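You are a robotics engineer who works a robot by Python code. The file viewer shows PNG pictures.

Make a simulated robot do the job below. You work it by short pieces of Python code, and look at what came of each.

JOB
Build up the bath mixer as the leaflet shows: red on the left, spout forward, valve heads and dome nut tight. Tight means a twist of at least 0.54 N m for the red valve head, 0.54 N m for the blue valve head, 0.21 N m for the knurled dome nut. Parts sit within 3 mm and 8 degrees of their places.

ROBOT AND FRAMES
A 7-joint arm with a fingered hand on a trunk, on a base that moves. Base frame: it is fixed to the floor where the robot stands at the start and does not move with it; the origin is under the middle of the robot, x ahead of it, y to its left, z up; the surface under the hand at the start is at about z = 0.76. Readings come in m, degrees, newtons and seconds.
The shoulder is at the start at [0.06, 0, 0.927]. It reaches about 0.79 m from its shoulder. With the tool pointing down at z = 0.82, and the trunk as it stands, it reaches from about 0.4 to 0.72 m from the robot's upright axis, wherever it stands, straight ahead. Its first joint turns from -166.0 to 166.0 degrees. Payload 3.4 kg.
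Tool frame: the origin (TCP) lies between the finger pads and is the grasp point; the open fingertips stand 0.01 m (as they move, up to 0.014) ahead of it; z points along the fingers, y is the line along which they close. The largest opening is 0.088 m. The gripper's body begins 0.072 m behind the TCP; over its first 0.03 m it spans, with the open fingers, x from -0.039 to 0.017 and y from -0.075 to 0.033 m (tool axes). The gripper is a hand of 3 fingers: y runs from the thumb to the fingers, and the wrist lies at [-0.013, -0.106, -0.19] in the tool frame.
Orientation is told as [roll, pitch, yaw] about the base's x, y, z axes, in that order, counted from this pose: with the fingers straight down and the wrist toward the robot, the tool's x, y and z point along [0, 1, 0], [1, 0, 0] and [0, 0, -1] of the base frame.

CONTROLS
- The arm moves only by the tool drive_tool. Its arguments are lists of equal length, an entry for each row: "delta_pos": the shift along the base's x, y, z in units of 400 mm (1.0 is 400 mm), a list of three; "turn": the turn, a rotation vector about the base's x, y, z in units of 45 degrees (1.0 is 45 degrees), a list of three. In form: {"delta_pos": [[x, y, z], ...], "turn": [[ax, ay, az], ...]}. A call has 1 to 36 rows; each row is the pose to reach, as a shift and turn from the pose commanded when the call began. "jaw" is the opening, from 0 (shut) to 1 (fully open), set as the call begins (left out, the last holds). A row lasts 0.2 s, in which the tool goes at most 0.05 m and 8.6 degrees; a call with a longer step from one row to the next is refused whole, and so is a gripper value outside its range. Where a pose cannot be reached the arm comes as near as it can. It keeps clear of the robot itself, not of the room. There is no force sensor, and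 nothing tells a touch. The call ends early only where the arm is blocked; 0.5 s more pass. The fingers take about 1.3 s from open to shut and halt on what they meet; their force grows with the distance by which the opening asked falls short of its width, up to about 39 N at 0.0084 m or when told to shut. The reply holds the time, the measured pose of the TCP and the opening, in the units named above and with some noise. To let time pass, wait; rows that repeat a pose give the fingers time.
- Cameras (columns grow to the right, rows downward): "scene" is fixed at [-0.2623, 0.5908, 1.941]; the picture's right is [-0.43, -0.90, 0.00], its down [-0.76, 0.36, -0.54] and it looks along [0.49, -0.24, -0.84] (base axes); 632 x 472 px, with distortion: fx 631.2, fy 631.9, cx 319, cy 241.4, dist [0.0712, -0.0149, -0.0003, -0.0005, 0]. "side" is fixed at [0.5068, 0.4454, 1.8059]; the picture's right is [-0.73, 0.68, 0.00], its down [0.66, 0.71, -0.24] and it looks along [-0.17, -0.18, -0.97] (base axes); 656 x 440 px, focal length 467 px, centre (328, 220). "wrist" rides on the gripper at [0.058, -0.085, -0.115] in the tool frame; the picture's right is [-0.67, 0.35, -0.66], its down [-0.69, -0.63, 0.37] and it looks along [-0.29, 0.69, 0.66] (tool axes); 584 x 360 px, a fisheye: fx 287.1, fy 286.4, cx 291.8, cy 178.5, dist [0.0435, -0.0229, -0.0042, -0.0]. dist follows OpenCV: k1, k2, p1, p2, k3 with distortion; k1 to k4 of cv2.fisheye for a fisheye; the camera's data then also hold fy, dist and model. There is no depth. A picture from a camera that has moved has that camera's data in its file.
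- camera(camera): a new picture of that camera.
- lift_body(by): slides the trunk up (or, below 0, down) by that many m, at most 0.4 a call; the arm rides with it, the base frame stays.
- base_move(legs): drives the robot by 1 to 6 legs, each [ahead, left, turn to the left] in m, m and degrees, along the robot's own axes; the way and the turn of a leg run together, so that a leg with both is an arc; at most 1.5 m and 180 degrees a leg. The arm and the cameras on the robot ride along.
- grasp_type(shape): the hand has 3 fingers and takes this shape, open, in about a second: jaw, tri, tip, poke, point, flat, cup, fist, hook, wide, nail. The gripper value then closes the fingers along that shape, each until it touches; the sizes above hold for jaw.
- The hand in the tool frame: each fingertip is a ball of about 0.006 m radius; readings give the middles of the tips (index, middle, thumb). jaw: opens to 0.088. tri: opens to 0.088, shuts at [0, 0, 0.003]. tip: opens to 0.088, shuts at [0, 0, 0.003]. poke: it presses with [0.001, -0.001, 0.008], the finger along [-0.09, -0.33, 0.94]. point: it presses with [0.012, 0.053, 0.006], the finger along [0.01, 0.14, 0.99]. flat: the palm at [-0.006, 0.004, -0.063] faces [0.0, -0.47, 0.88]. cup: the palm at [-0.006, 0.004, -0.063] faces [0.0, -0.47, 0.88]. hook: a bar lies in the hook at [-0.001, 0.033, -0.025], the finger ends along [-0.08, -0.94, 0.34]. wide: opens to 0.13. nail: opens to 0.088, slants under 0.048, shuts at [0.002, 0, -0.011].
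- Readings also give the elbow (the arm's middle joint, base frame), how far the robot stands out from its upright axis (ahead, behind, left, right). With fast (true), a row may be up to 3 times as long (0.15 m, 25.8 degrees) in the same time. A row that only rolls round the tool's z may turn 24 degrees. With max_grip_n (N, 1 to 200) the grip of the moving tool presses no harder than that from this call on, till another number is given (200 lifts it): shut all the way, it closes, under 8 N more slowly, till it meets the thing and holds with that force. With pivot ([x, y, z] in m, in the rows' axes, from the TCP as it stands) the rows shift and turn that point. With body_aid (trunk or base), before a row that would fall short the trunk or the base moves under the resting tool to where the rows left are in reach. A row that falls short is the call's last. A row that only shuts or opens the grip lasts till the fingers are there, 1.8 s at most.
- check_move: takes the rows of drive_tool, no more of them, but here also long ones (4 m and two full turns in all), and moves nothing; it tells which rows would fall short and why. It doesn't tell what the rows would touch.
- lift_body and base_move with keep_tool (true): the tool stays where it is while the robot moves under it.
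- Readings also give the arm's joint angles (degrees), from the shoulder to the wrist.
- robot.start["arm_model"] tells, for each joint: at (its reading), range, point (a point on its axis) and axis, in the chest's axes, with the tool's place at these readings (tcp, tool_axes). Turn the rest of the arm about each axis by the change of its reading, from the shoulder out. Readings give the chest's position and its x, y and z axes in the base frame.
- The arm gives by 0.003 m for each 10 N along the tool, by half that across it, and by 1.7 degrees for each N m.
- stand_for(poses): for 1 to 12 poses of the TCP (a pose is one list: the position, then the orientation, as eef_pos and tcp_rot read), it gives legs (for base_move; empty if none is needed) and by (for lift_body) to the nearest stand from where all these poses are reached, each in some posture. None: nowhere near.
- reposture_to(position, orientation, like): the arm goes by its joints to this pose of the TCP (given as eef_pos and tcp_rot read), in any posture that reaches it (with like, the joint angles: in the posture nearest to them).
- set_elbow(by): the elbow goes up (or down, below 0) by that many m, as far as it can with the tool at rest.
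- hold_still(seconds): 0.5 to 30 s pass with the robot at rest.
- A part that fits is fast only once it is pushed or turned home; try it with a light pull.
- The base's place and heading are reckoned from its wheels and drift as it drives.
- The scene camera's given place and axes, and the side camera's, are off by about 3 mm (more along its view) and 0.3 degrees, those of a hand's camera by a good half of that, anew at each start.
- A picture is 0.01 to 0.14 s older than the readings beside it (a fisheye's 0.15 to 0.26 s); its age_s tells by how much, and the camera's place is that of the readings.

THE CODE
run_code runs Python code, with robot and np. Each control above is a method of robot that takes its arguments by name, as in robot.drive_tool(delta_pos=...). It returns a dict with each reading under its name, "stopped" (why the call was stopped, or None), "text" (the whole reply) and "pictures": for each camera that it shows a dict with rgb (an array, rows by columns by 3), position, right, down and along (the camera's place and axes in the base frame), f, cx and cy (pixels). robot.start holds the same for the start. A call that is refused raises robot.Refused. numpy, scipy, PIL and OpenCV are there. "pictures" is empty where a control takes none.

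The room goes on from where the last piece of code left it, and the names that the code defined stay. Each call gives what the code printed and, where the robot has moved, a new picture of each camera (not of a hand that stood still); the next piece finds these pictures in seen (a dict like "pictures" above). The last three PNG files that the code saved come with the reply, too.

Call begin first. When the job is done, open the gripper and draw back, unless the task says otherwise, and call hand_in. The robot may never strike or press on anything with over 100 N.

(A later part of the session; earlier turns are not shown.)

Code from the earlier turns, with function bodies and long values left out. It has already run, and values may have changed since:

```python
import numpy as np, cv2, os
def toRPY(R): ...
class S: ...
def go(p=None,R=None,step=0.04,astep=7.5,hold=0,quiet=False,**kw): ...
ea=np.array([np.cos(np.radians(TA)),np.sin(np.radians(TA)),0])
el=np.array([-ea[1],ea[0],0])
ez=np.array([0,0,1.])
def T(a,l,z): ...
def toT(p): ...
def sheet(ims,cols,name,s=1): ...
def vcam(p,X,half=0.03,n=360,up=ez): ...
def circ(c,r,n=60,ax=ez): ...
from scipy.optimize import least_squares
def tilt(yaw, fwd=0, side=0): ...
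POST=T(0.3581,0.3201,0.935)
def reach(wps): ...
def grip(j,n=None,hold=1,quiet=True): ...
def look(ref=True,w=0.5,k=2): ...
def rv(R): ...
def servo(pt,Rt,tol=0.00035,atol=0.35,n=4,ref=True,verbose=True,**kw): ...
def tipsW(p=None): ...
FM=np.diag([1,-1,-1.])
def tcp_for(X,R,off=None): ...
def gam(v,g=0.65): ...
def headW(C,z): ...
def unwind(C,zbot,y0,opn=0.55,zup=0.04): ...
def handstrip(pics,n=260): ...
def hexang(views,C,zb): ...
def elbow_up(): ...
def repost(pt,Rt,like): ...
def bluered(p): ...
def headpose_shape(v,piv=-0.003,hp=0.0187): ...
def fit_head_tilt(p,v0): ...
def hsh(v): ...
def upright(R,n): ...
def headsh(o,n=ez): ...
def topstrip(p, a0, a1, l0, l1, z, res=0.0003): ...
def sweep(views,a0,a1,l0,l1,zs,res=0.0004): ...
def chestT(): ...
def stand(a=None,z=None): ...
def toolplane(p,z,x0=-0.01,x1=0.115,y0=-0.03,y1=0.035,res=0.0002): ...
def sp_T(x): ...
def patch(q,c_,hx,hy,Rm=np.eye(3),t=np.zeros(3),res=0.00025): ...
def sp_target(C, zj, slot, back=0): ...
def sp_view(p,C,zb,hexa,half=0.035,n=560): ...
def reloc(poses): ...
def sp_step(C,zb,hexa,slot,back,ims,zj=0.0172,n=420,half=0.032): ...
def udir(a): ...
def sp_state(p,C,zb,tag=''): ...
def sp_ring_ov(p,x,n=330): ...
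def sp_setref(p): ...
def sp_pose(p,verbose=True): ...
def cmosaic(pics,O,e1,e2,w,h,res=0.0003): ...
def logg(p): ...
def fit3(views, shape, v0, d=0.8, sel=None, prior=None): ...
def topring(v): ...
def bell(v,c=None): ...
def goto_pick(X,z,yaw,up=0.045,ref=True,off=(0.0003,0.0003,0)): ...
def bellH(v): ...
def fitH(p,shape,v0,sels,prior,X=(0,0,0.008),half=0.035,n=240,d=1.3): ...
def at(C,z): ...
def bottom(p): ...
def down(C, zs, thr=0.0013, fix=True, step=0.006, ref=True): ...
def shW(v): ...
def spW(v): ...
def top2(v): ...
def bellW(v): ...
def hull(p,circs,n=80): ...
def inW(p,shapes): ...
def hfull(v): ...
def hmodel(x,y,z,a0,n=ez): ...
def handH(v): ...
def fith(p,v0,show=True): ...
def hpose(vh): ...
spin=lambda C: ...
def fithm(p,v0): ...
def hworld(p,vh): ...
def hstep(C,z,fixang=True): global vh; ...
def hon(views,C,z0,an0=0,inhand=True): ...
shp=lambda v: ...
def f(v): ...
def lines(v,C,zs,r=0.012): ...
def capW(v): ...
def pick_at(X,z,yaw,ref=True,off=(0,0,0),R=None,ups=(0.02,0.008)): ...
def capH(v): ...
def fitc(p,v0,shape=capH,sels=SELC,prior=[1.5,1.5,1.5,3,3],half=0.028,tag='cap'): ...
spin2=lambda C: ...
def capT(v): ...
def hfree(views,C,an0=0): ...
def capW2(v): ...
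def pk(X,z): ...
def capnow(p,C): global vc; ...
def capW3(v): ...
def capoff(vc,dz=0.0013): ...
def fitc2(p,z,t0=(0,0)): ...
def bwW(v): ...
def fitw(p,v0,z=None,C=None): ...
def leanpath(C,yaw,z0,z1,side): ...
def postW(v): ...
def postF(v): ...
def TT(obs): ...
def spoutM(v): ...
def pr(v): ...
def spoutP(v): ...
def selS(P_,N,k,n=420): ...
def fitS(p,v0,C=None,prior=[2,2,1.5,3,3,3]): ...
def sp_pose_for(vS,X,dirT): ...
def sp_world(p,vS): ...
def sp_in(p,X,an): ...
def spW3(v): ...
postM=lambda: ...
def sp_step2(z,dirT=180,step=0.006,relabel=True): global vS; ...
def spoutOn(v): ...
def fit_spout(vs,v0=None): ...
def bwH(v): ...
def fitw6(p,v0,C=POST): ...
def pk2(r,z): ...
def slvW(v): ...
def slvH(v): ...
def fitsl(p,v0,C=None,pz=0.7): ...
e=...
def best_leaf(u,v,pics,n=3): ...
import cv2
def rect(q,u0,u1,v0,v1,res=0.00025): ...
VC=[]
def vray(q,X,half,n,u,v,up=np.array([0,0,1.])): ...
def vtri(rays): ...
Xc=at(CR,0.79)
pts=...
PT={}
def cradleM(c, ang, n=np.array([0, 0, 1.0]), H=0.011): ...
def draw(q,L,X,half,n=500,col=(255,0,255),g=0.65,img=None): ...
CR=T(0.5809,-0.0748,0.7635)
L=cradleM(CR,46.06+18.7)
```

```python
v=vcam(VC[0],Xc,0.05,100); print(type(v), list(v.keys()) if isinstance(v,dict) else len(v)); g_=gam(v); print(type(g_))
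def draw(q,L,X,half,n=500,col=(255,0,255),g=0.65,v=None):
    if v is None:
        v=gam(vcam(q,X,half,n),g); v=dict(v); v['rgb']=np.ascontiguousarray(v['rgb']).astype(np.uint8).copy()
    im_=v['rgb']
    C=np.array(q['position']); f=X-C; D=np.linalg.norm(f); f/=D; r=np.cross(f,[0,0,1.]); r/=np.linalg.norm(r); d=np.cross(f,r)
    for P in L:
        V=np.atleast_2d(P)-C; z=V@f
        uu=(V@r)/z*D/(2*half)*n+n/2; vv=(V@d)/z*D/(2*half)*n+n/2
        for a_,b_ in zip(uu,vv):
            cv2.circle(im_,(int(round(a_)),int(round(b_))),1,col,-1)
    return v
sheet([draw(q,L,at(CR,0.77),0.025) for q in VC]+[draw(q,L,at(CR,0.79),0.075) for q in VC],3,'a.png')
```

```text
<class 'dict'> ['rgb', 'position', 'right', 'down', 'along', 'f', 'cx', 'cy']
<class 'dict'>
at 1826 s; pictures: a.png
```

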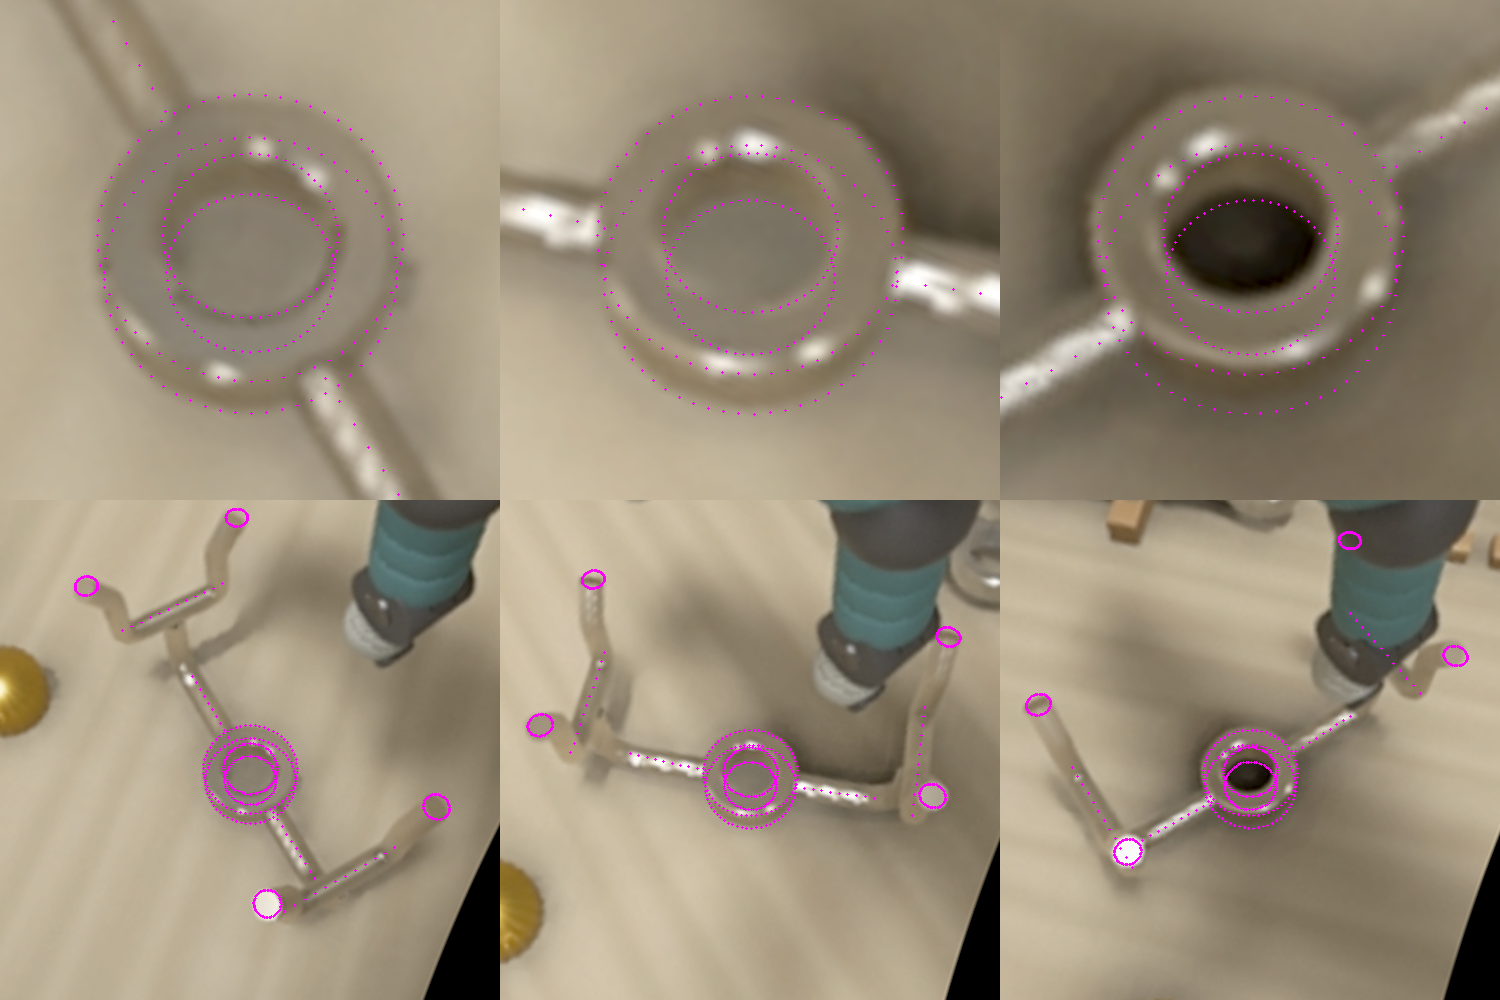

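```python
grip(0.50)
Rc=tilt(-25.2); Xh=T(0.5810,-0.0744,0.0)
go(at(Xh,0.83),Rc,quiet=True)
servo(at(Xh,0.80),Rc,ref=False)
p1=look(False)
go(S.p+np.array([0,0,-0.018]),S.R,step=0.01)
p=look(False); print(toT(p['tool'][0]) if isinstance(p['tool'],(tuple,list)) else p['tool'])
sheet([draw(q,L,at(CR,0.775),0.04) for q in (p1,p)],2,'a.png')
print([toT(np.array(t)) for t in tipsW()])
```

```text
servo [-1.06  0.74  1.34] [-0.16 -0.01 -0.08] None
 servo [ 0.4  -0.29  0.32] [-0.33  0.06 -0.08] None
 servo [-0.15  0.2  -1.86] [ 0.2  -0.19  0.4 ] None
 servo [ 1.12 -0.66  0.94] [-0.22  0.09 -0.17] None
 t 1834.1 pos [0.5741, 0.1197, 0.7835] rot [0.3, 0.0, -24.8] open 0.0435 err mm [1.7 1.4 1.3] deg [ 0.3 -0.1  0.2] q [-49.6, 37.0, -61.1, 111.5, 18.0, 20.7, 30.8] 
[ 0.581  -0.0732  0.7832]
[array([ 0.6057, -0.0875,  0.7802]), array([ 0.5957, -0.099 ,  0.7804]), array([ 0.5608, -0.0537,  0.7815])]
at 1835 s; pictures: scene, wrist, side, a.png
```

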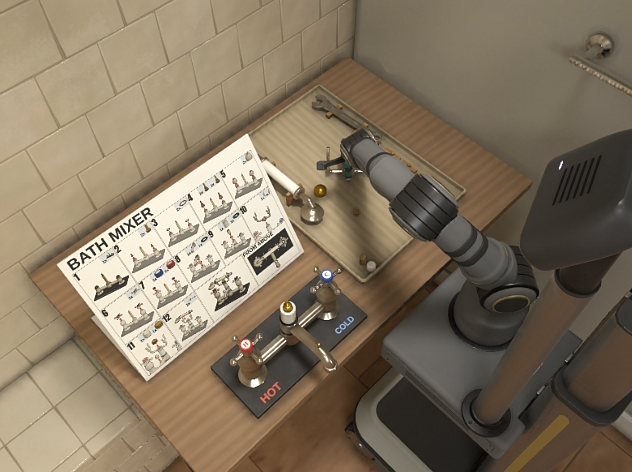

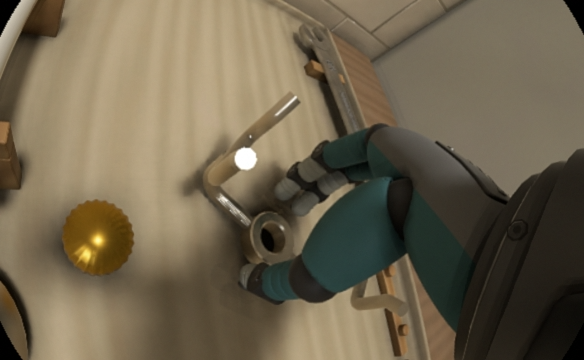

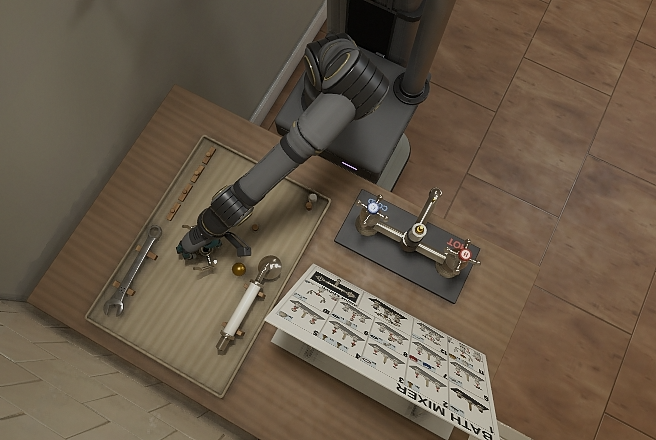

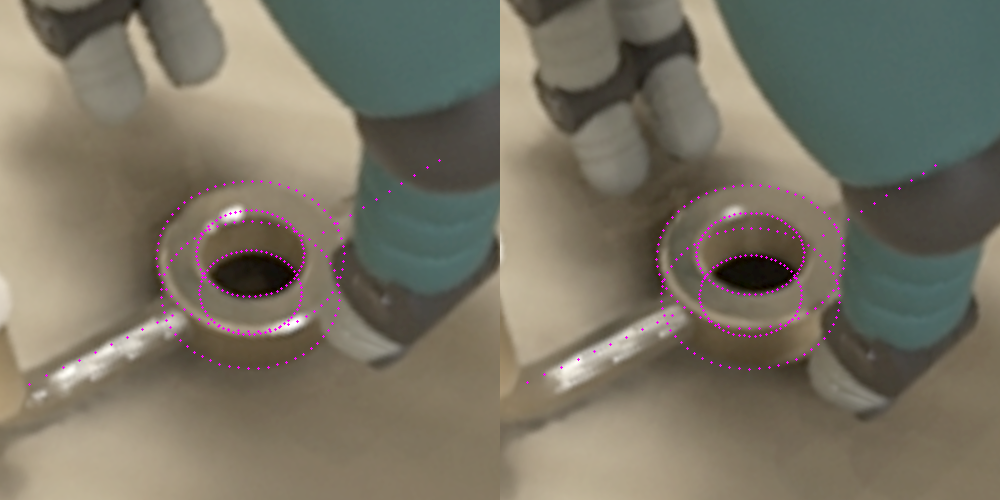

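```python
p=look(False)
tgt=at(T(0.5810,-0.0746,0),0.7745)
go(S.p+(tgt-p['tool']),S.R,step=0.005)
p=look(False); print(toT(p['tool']))
e=tgt-p['tool']; print(e*1000)
if abs(e[2])>0.0005 or np.linalg.norm(e[:2])>0.0008:
    go(S.p+e*np.array([0.8,0.8,0.7]),S.R); p=look(False); print(toT(p['tool']))
grip(0.36,n=16,hold=1); grip(0.24,n=16,hold=3)
p=look(False); print(toT(p['tool']), S.last['text'][:400])
print([toT(np.array(t)) for t in tipsW()])
pg=p
sheet([draw(p,L,at(CR,0.775),0.03),draw(p,L,at(CR,0.79),0.08)],2,'a.png')
```

```text
Traceback (most recent call last):
  File "code230", line 3, in <module>
    go(S.p+(tgt-p['tool']),S.R,step=0.005)
            ~~~^~~~~~~~~~
ValueError: setting an array element with a sequence. The requested array has an inhomogeneous shape after 2 dimensions. The detected shape was (2, 3) + inhomogeneous part.
at 1835 s; pictures: scene, wrist, side
```

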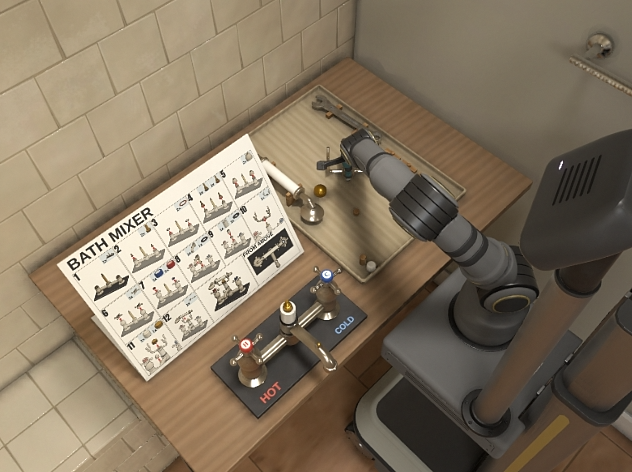

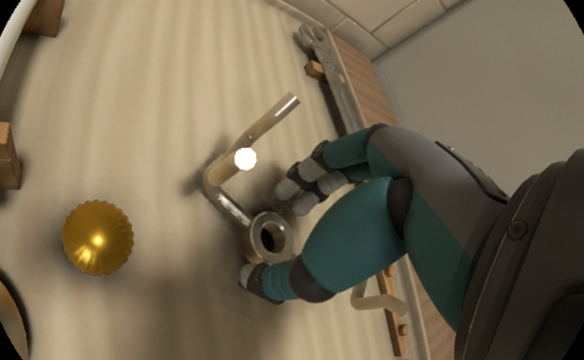

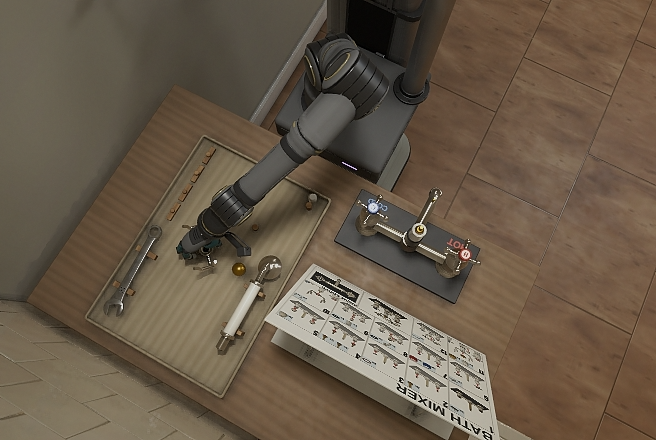

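```python
tgt=at(T(0.5810,-0.0746,0),0.7745)
go(S.p+(tgt-p['tool'][0]),S.R,step=0.005)
p=look(False); print(toT(p['tool'][0]))
e=tgt-p['tool'][0]; print(e*1000)
if abs(e[2])>0.0005 or np.linalg.norm(e[:2])>0.0008:
    go(S.p+e*np.array([0.8,0.8,0.7]),S.R); p=look(False); print(toT(p['tool'][0]))
grip(0.36,n=16,hold=1); grip(0.24,n=16,hold=3)
p=look(False); print(toT(p['tool'][0]), S.last['text'][:400])
print([toT(np.array(t)) for t in tipsW()])
pg=p
sheet([draw(p,L,at(CR,0.775),0.03),draw(p,L,at(CR,0.79),0.08)],2,'a.png')
```

```text
t 1835.7 pos [0.5732, 0.1169, 0.7747] rot [0.3, -0.1, -24.8] open 0.0436 err mm [ 0.3 -0.1  1.3] deg [ 0.2 -0.2  0.2] q [-48.3, 37.6, -59.7, 111.8, 18.5, 19.4, 30.6] 
[ 0.5826 -0.0764  0.7753]
[-2.1425  1.2226 -0.7906]
 t 1837.0 pos [0.5715, 0.1182, 0.7756] rot [0.2, -0.4, -24.8] open 0.0439 err mm [0.4 0.2 2.8] deg [ 0.  -0.4  0.2] q [-49.2, 37.7, -60.3, 112.3, 18.4, 19.2, 31.0] 
[ 0.5806 -0.0744  0.7759]
[ 0.5807 -0.0743  0.7755] time_s: 1839.6
eef_pos: [0.5723, 0.1183, 0.7755]
tcp_rot: [0.3, -0.4, -24.8]
opening: 0.0252
shape: tri
fingertips: [[0.0071, 0.0159, 0.0025], [-0.0073, 0.0174, 0.0028], [-0.0004, -0.0178, 0.0021]]
joint angles: [-49.1, 37.6, -60.2, 112.3, 18.5, 19.0, 30.9]
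elbow: [0.2057, 0.1881, 1.1247]
trunk travel left (down, up): [-0.402, 0.188]
robot x, y, heading: [0.0557, 0.0202, 19.1]
stands out: [0.562, 
[array([ 0.5971, -0.0801,  0.7731]), array([ 0.5882, -0.0916,  0.7728]), array([ 0.5675, -0.0623,  0.7734])]
at 1840 s; pictures: scene, wrist, side, a.png
```

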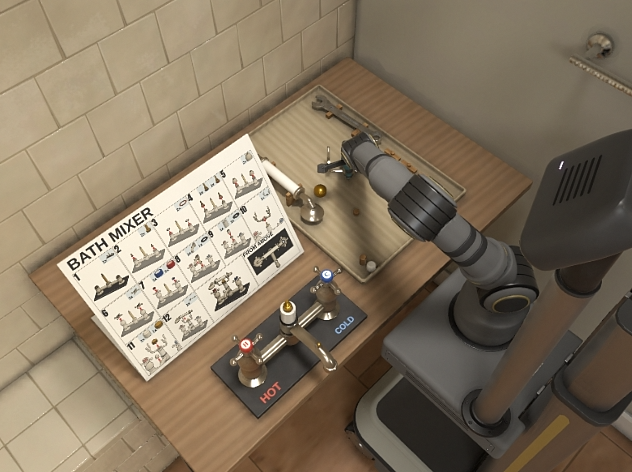

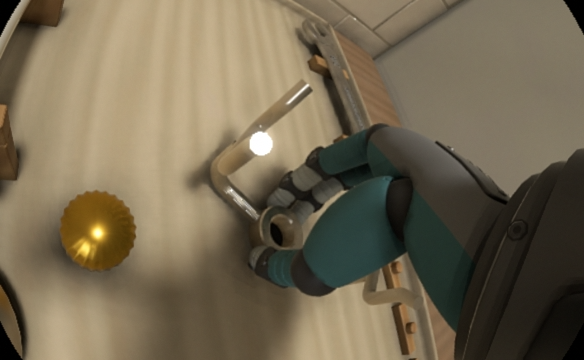

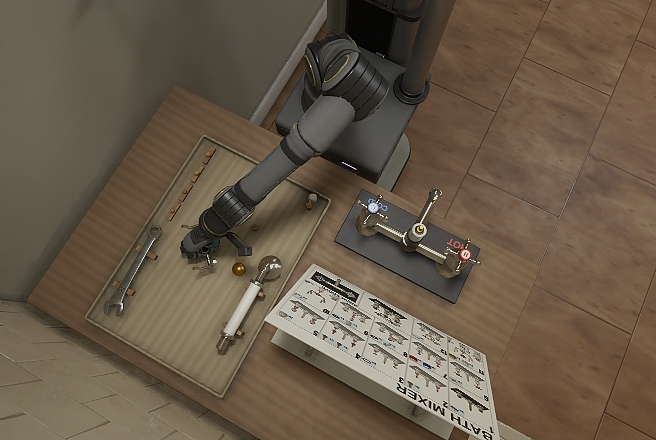

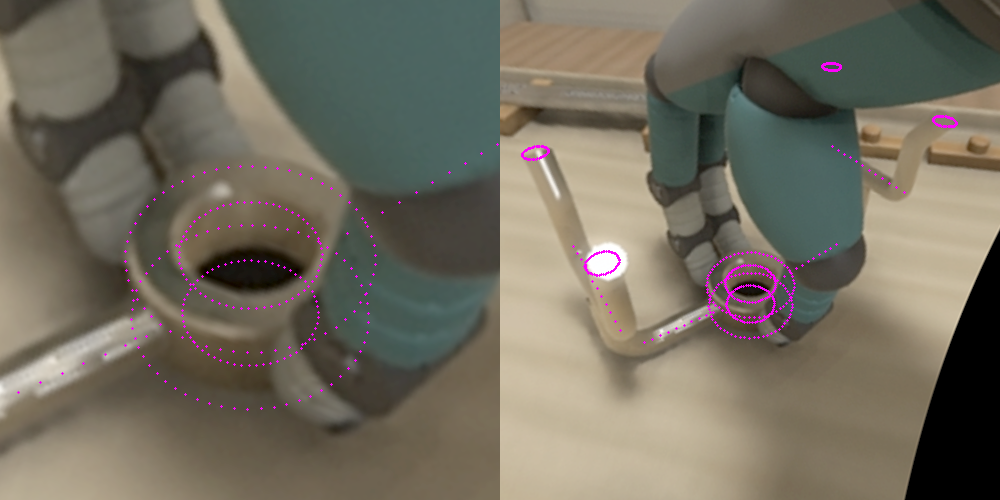

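```python
go(S.p+np.array([0,0,0.012]),S.R,step=0.004)
p1=look(False)
go(S.p+np.array([0,0,0.04]),S.R,step=0.012)
p=look(False); print(toT(p['tool'][0]))
# model carried with the tool
def carry(L,pa,pb):
    Pa,Ra=pa['tool']; Pb,Rb=pb['tool']
    return [ (np.atleast_2d(P)-Pa)@Ra@Rb.T+Pb for P in L]
L0=cradleM(CR+np.array([0,0,0.0012]),46.06+18.7)
sheet([draw(q,carry(L0,pg,q),q['tool'][0],0.03) for q in (pg,p1,p)]+[draw(q,carry(L0,pg,q),q['tool'][0]+[0,0,0.015],0.08) for q in (pg,p1,p)],3,'a.png')
print(S.last['text'][:250])
```

```text
t 1840.8 pos [0.5713, 0.1176, 0.7849] rot [0.3, 0.0, -24.9] open 0.0253 err mm [ 0.2 -0.4  0.1] deg [ 0.3 -0.1  0.1] q [-50.5, 36.5, -61.9, 112.2, 17.6, 20.7, 31.0] 
 t 1842.7 pos [0.5717, 0.1188, 0.8261] rot [0.3, -0.1, -24.9] open 0.0238 err mm [0.6 0.8 1.3] deg [ 0.2 -0.2  0.1] q [-55.2, 32.8, -68.1, 110.4, 14.2, 26.7, 31.5] 
[ 0.579  -0.0729  0.8258]
time_s: 1843.2
eef_pos: [0.5716, 0.1188, 0.8259]
tcp_rot: [0.3, 0.0, -24.9]
opening: 0.0232
shape: tri
fingertips: [[0.0076, 0.0163, 0.0021], [-0.0073, 0.0182, 0.0039], [0.0003, -0.0175, 0.0013]]
joint angles: [-55.2, 32.9, -68.1, 110.4, 14.2, 26.7,
at 1843 s; pictures: scene, wrist, side, a.png
```

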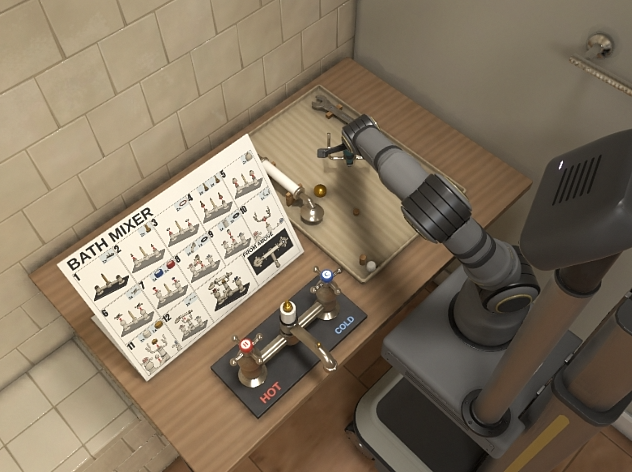

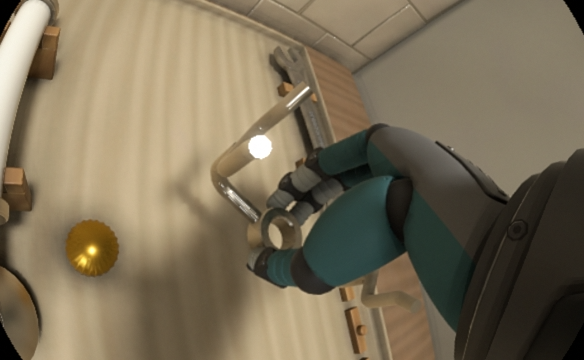

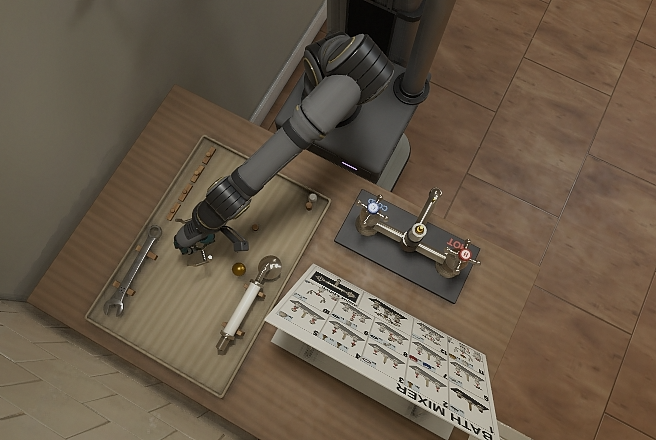

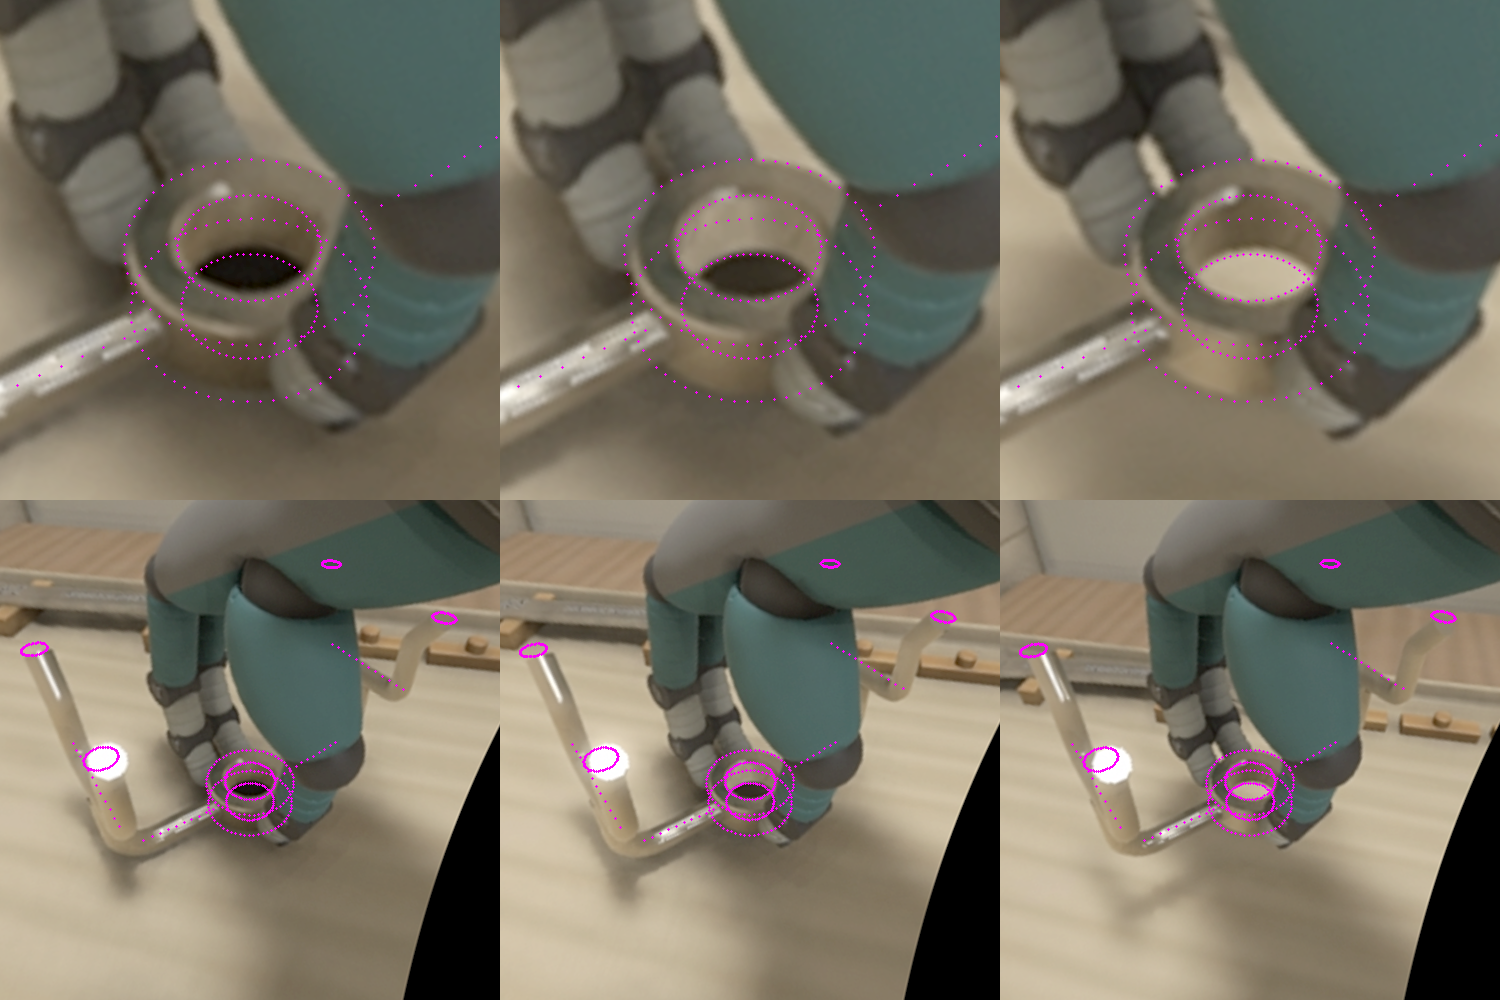

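```python
for i in range(4):
    r=robot.hold_still(seconds=0.5); print(r['time_s'],r['opening'],r['fingertips'])
p2=look(False)
sheet([draw(q,carry(L0,pg,q),q['tool'][0],0.03) for q in (p,p2)],2,'a.png')
```

```text
1843.7 0.0232 [[0.0072, 0.016, 0.0027], [-0.0073, 0.0182, 0.0039], [0.0002, -0.0191, 0.002]]
1844.2 0.0233 [[0.0072, 0.016, 0.0027], [-0.0073, 0.0182, 0.0039], [0.0002, -0.0191, 0.002]]
1844.7 0.0229 [[0.0072, 0.016, 0.0027], [-0.0073, 0.0182, 0.0039], [0.0004, -0.0191, 0.0019]]
1845.2 0.0239 [[0.0072, 0.016, 0.0027], [-0.0073, 0.0182, 0.0039], [-0.0006, -0.0174, 0.0023]]
at 1846 s; pictures: scene, wrist, side, a.png
```

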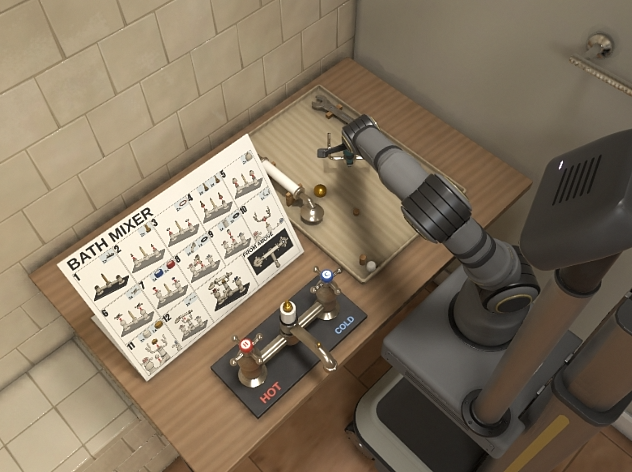

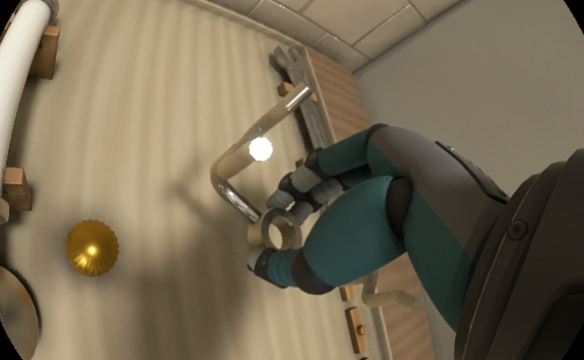

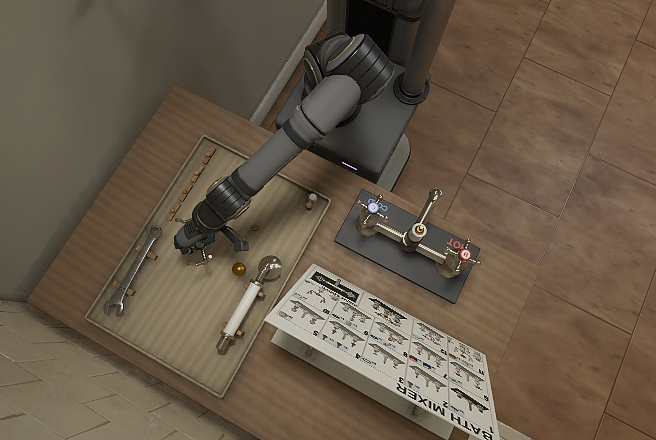

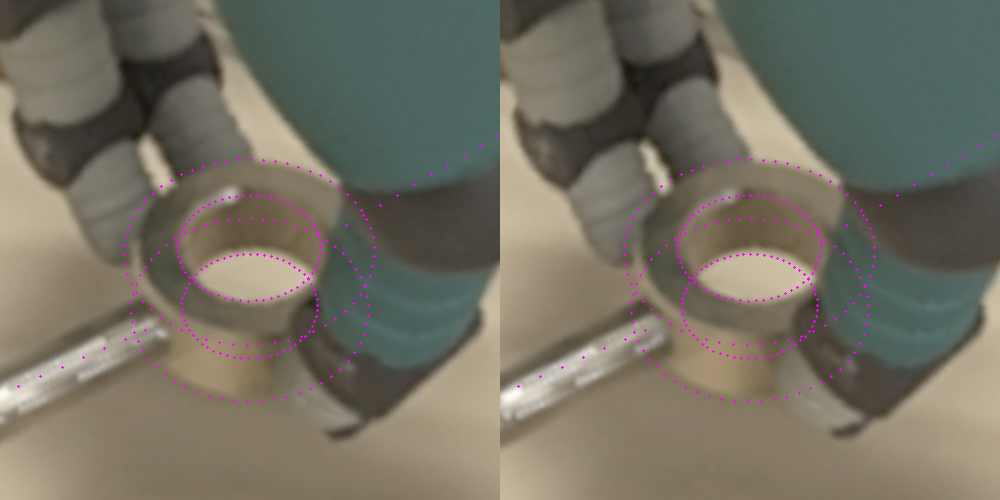

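```python
wps=[(T(0.57,-0.07,0.89),tilt(0)),(T(0.52,0.02,0.985),tilt(30)),(T(0.43,0.17,0.985),tilt(35)),(at(POST,0.975),tilt(19))]
print(reach(wps))
for w in wps:
    go(*w,quiet=False)
p=look()
Lc=carry(L0,pg,p)
sheet([draw(p,Lc,p['tool'][0]+[0,0,-0.02],0.045),draw(p,Lc,p['tool'][0]+[0,0,0.015],0.08)],2,'a.png')
print(S.last['text'][:250])
```

```text
(True, 'every row is in reach\nfingertips at the last pose, as now bent (base frame): [[0.247, 0.431, 0.972], [0.253, 0.419, 0.972], [0.217, 0.414, 0.973]]')
 t 1848.0 pos [0.561, 0.1178, 0.8902] rot [0.0, -0.1, 0.5] open 0.0234 err mm [ 0.4 -1.1  0. ] deg [ 0.  -0.1  0.3] q [-51.8, 9.7, -63.8, 111.4, 6.5, 27.4, 4.8] 
 t 1849.4 pos [0.4855, 0.1874, 0.987] rot [0.1, -0.1, 30.2] open 0.0234 err mm [ 1.4 -0.4  1.8] deg [ 0.1 -0.  -0. ] q [-64.5, -20.5, -54.6, 109.5, -18.5, 46.0, 3.1] 
 t 1851.0 pos [0.3501, 0.2976, 0.986] rot [-0.2, -0.3, 35.3] open 0.0231 err mm [-0.2 -2.9  0.8] deg [ 0.  -0.4  0.1] q [-59.3, -24.2, -21.4, 120.0, -27.8, 49.7, 32.3] 
 t 1852.6 pos [0.2335, 0.4187, 0.972] rot [-0.1, 0.0, 19.4] open 0.0236 err mm [-0.1 -0.5 -3.2] deg [-0.1 -0.   0.2] q [-61.0, -2.5, 5.4, 103.8, -36.5, 66.6, 77.2] 
Traceback (most recent call last):
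  File "code234", line 5, in <module>
    p=look()
  File "code20", line 15, in look
    if ref: p=refine(p)
              ~~~~~~^^^
  File "code18", line 32, in refine
    pad=sr+4; a,m=rect(p,O-pad*res*(e1+e2),e1,e2,w+2*pad*res,h+2*pad*res,res); a=cv2.GaussianBlur(a,(0,0),1.5); n=np.cross(e1,e2)
                  ~~~~^^^^^^^^^^^^^^^^^^^^^^^^^^^^^^^^^^^^^^^^^^^^^^^^^^^^^^^
TypeError: rect() takes from 5 to 6 positional arguments but 7 were given
at 1853 s; pictures: scene, wrist, side
```

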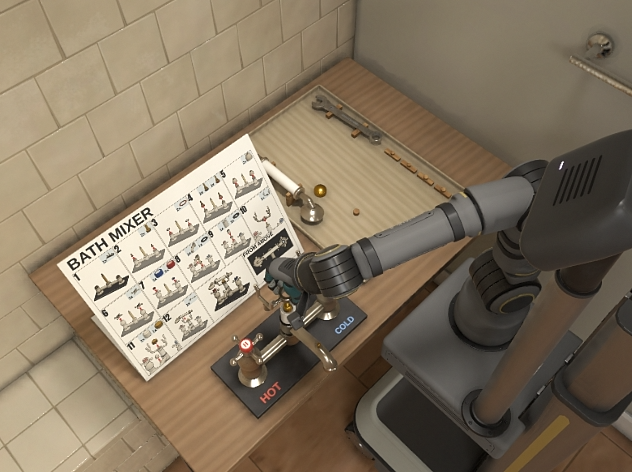

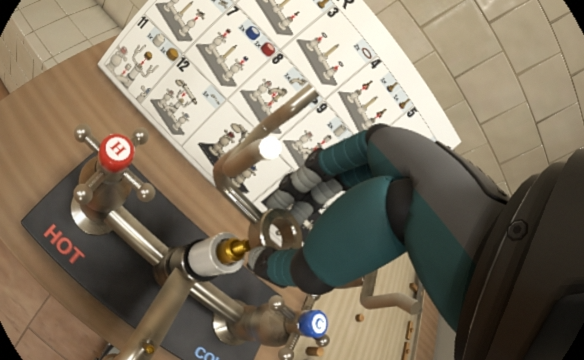

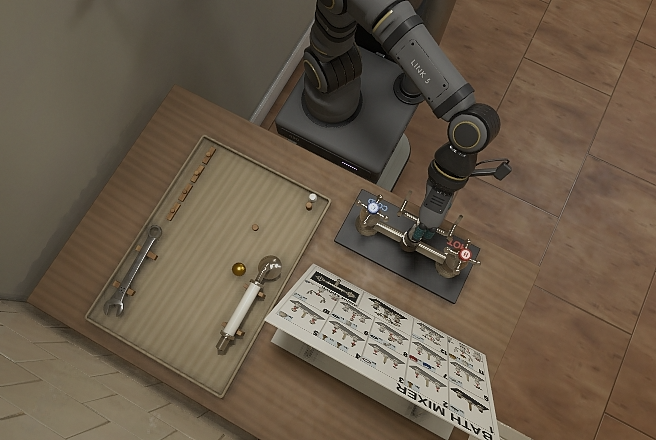

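```python
import linecache,re
srcs={k:''.join(v[2]) for k,v in linecache.cache.items() if k.startswith('code') and len(v)>2}
import ast
def getdef(k,nm):
    t=ast.parse(srcs[k])
    for n_ in t.body:
        if isinstance(n_,ast.FunctionDef) and n_.name==nm: return ast.get_source_segment(srcs[k],n_)
rectL=rect; drawv=draw
exec(getdef('code10','rect'),globals())
# which globals do old helpers use that I have just overwritten?
new={'O','e1','e2','H','L','L0','m','v','PT','Xc','VC','CR','Rc','Xh','draw','carry','r','e','tgt','pg','p1','p2','pts','X','names','ims','wps','w','srcs','k','l','f','n','rays','u','i','pos','yw','g_','Lc','s','nm'}
import types,dis
def gl(c):
    s={i.argval for i in dis.get_instructions(c) if i.opname=='LOAD_GLOBAL'}
    for k in c.co_consts:
        if isinstance(k,types.CodeType): s|=gl(k)
    return s
for nm_,f_ in list(globals().items()):
    if isinstance(f_,types.FunctionType) and f_.__code__.co_filename.startswith('code') and int(f_.__code__.co_filename[4:])<219:
        hit=gl(f_.__code__)&new
        if hit: print(nm_,hit)
p=look()
Lc=carry(L0,pg,p)
sheet([drawv(p,Lc+[circ(at(POST,0.9225),0.0078),circ(at(POST,0.936),0.004),circ(at(POST,0.914),0.0138)],p['tool'][0]+[0,0,-0.03],0.045,700),drawv(p,Lc,p['tool'][0]+[0,0,0.015],0.08,700)],2,'a.png')
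print(S.last['text'][:250],p['nlm'])
```

```text
dofit {'ims'}
drawhex {'draw'}
sp_view {'draw'}
sp_ring_ov {'draw'}
lines {'draw'}
pr {'draw'}
time_s: 1853.6
eef_pos: [0.2334, 0.4191, 0.9722]
tcp_rot: [-0.1, 0.0, 19.5]
opening: 0.0235
shape: tri
fingertips: [[0.0072, 0.016, 0.0027], [-0.0066, 0.0178, 0.0038], [0.001, -0.0185, 0.0016]]
joint angles: [-61.0, -2.5, 5.3, 103.8, -36.4, 66.5, 77. 99
at 1854 s; pictures: scene, wrist, side, a.png
```

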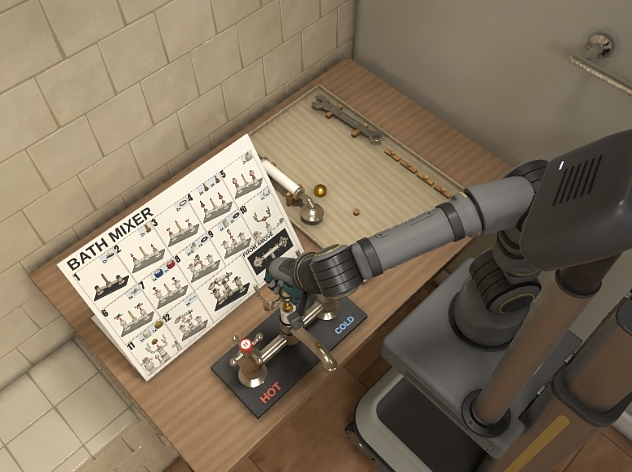

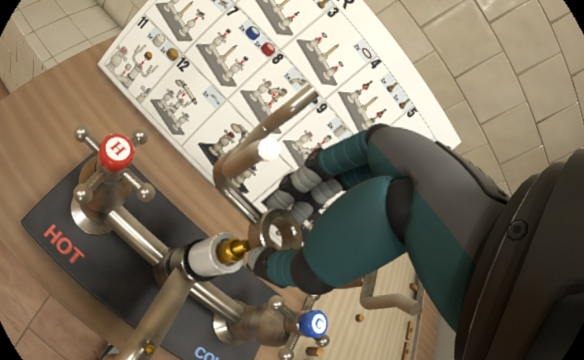

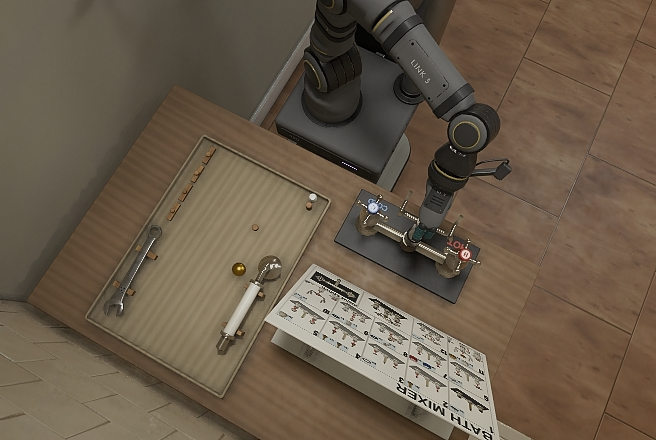

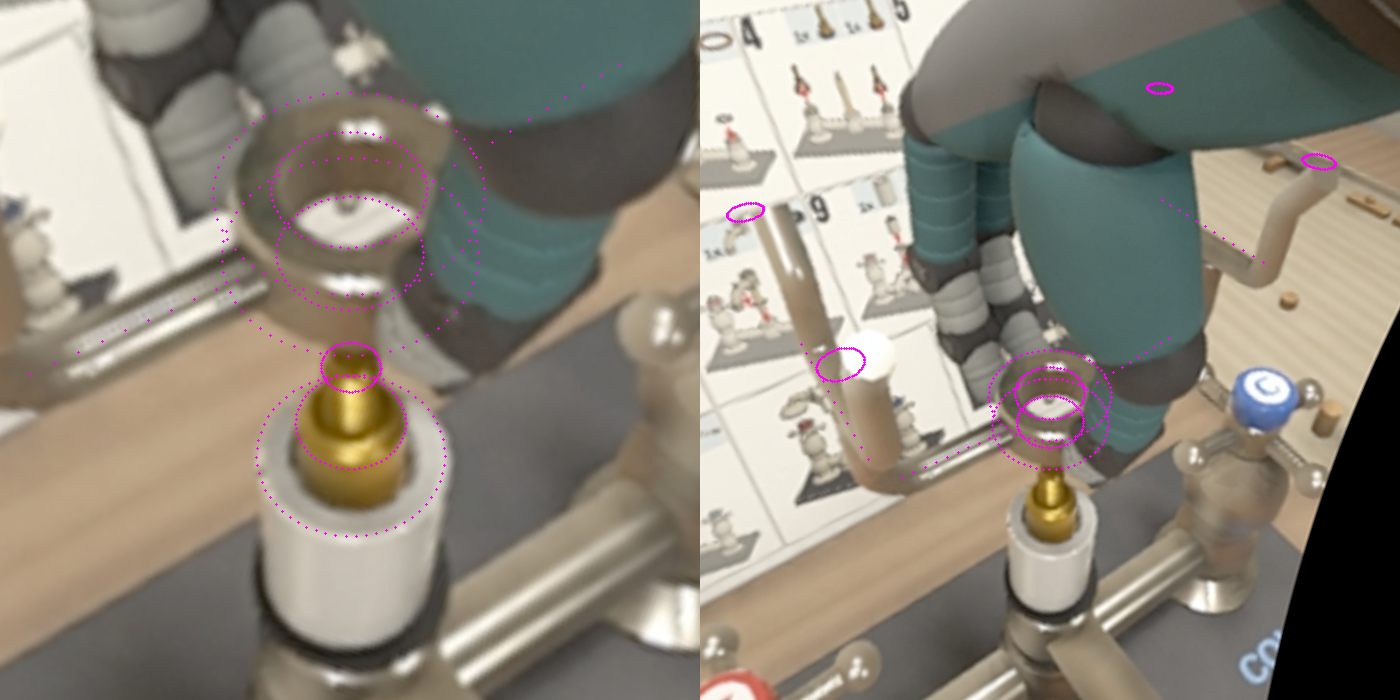

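```python
exec(getdef('code9','draw'),globals())
from scipy.spatial.transform import Rotation as Rot
def cr_pts(c,Rm):
    # Rm columns: u (arms), w, n
    P={'hub':[0,0,0.011],'A':[0.0478,-0.0227,0.0658],'B':[0.0478,0.0227,0.0658],'C':[-0.0478,0.0227,0.0658],'D':[-0.0478,-0.0227,0.0658]}
    return {k:c+Rm@np.array(v) for k,v in P.items()}
def vproj(q,X,half,n,P):
    C=np.array(q['position']); f=X-C; D=np.linalg.norm(f); f/=D; r=np.cross(f,[0,0,1.]); r/=np.linalg.norm(r); d=np.cross(f,r)
    V=np.atleast_2d(P)-C; z=V@f
    return np.c_[(V@r)/z*D/(2*half)*n+n/2,(V@d)/z*D/(2*half)*n+n/2][0]
def cr_fit(q,obs,c0,R0,sp=0.0012):
    def f(x):
        Rm=Rot.from_rotvec(x[3:]).as_matrix()@R0; c=c0+x[:3]; c=c+(R0-Rm)@np.array([0,0,0.006])
        P=cr_pts(c,Rm)
        return np.r_[np.concatenate([(vproj(q,X,h,n,P[k])-uv)*2*h/n/0.0004 for k,(X,h,n,uv) in obs.items()]),x[:3]/sp]
    s=least_squares(f,np.zeros(6),x_scale=[1e-3]*3+[1e-2]*3); x=s.x
    Rm=Rot.from_rotvec(x[3:]).as_matrix()@R0; c=c0+x[:3]+(R0-Rm)@np.array([0,0,0.006])
    print('res',s.fun.round(1),'shift',(x[:3]*1000).round(2))
    return c,Rm
def crL(c,Rm): 
    return cradleM(c,np.degrees(np.arctan2(Rm[1,0],Rm[0,0])),Rm[:,2])
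an=np.radians(46.06+18.7); Rw0=np.array([[np.cos(an),-np.sin(an),0],[np.sin(an),np.cos(an),0],[0,0,1]]); cw0=CR+np.array([0,0,0.0012])
Pa,Ra=pg['tool']; CRh=(Ra.T@(cw0-Pa),Ra.T@Rw0)
Pb,Rb=p['tool']; c0=Pb+Rb@CRh[0]; R0=Rb@CRh[1]
X1=Pb+[0,0,-0.03]; X2=Pb+[0,0,0.015]
print({k:vproj(p,X2,0.08,700,v).round() for k,v in cr_pts(c0,R0).items()})
obs={'hub':(X1,0.045,700,np.array([352,192])),'A':(X2,0.08,700,np.array([72,209])),'B':(X2,0.08,700,np.array([168,355])),'C':(X2,0.08,700,np.array([621,172]))}
c1,R1=cr_fit(p,obs,c0,R0)
print(toT(c1),'n',R1[:,2]@ea,R1[:,2]@el,'ang',np.degrees(np.arctan2(R1[:,0]@el,R1[:,0]@ea)))
Lc=crL(c1,R1)
sheet([drawv(p,Lc,X1,0.045,700),drawv(p,Lc,X2,0.08,700)],2,'a.png')
```

```text
{'hub': array([349., 392.]), 'A': array([ 48., 218.]), 'B': array([143., 370.]), 'C': array([617., 167.]), 'D': array([459.,  93.])}
res [ 2.3 -1.  -2.6  0.3  0.4 -0.8 -0.2  1.8  0.6 -1.  -1.2] shift [ 0.71 -1.24 -1.46]
[0.3571 0.3199 0.9605] n 0.011528216276451397 -0.03228873573184552 ang 90.63628095759171
at 1854 s; pictures: a.png
```

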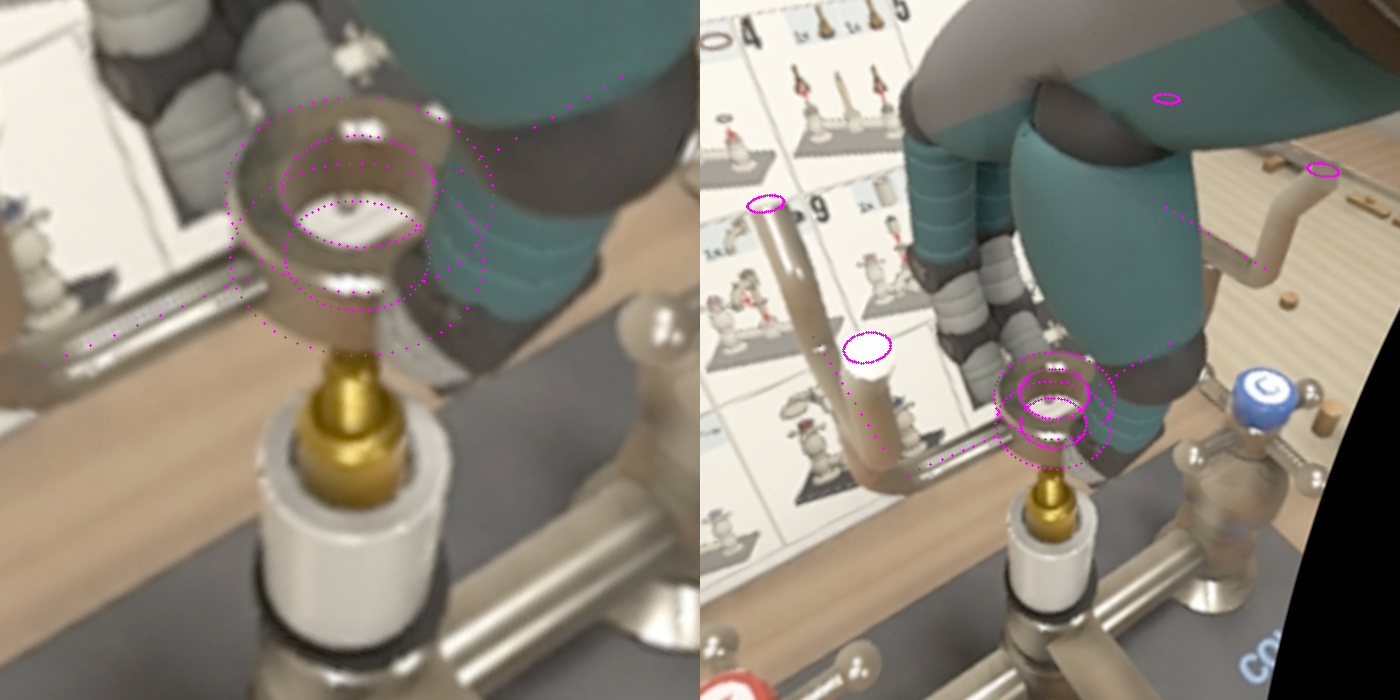

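```python
Pb,Rb=p['tool']
cb=c0+0.25*(c1-c0)
S.off=FM.T@Rb.T@(cb-Pb); print(S.off)
CRh=(Rb.T@(cb-Pb),Rb.T@R1)
# tool rotation that puts the arms along l and hub upright
Rt=np.c_[el,-ea,ez]@CRh[1].T
print(toRPY(Rt))
p=servo(tcp_for(at(POST,0.945),Rt),Rt,n=3)
def crnow(q): 
    Pb,Rb=q['tool']; return crL(Pb+Rb@CRh[0],Rb@CRh[1])
PL=[circ(at(POST,0.9225),0.0078),circ(at(POST,0.936),0.004),circ(at(POST,0.914),0.0138)]
out=down(POST,[0.936,0.928])
sheet([drawv(q,crnow(q)[:4],at(POST,0.93),0.028,500) for q in [p]+out]+[gam(vcam(q,at(POST,0.93),0.028,500)) for q in [p]+out],3,'a.png')
```

```text
[-0.0006 -0.0005 -0.0112]
[-177.5059    0.1034 -142.3123]
 servo [ 1.46 -0.52  0.64] [-0.28  0.17 -0.08] 97
 servo [-0.2  -0.35 -0.14] [ 0.22  0.01 -0.09] 98
 servo [ 0.34  0.28 -0.4 ] [ 0.22  0.02 -0.09] 98
z 936.0 e [-0.1  -0.57  0.05] rot [-0.22  0.02  0.1 ] bottom [ -0.1  -0.6 936. ] open 0.0221 lm 91
z 928.0 e [-0.08  0.17 -0.09] rot [-0.24  0.03  0.1 ] bottom [ -0.1   0.1 927.9] open 0.023 lm 93
at 1861 s; pictures: scene, wrist, side, a.png
```

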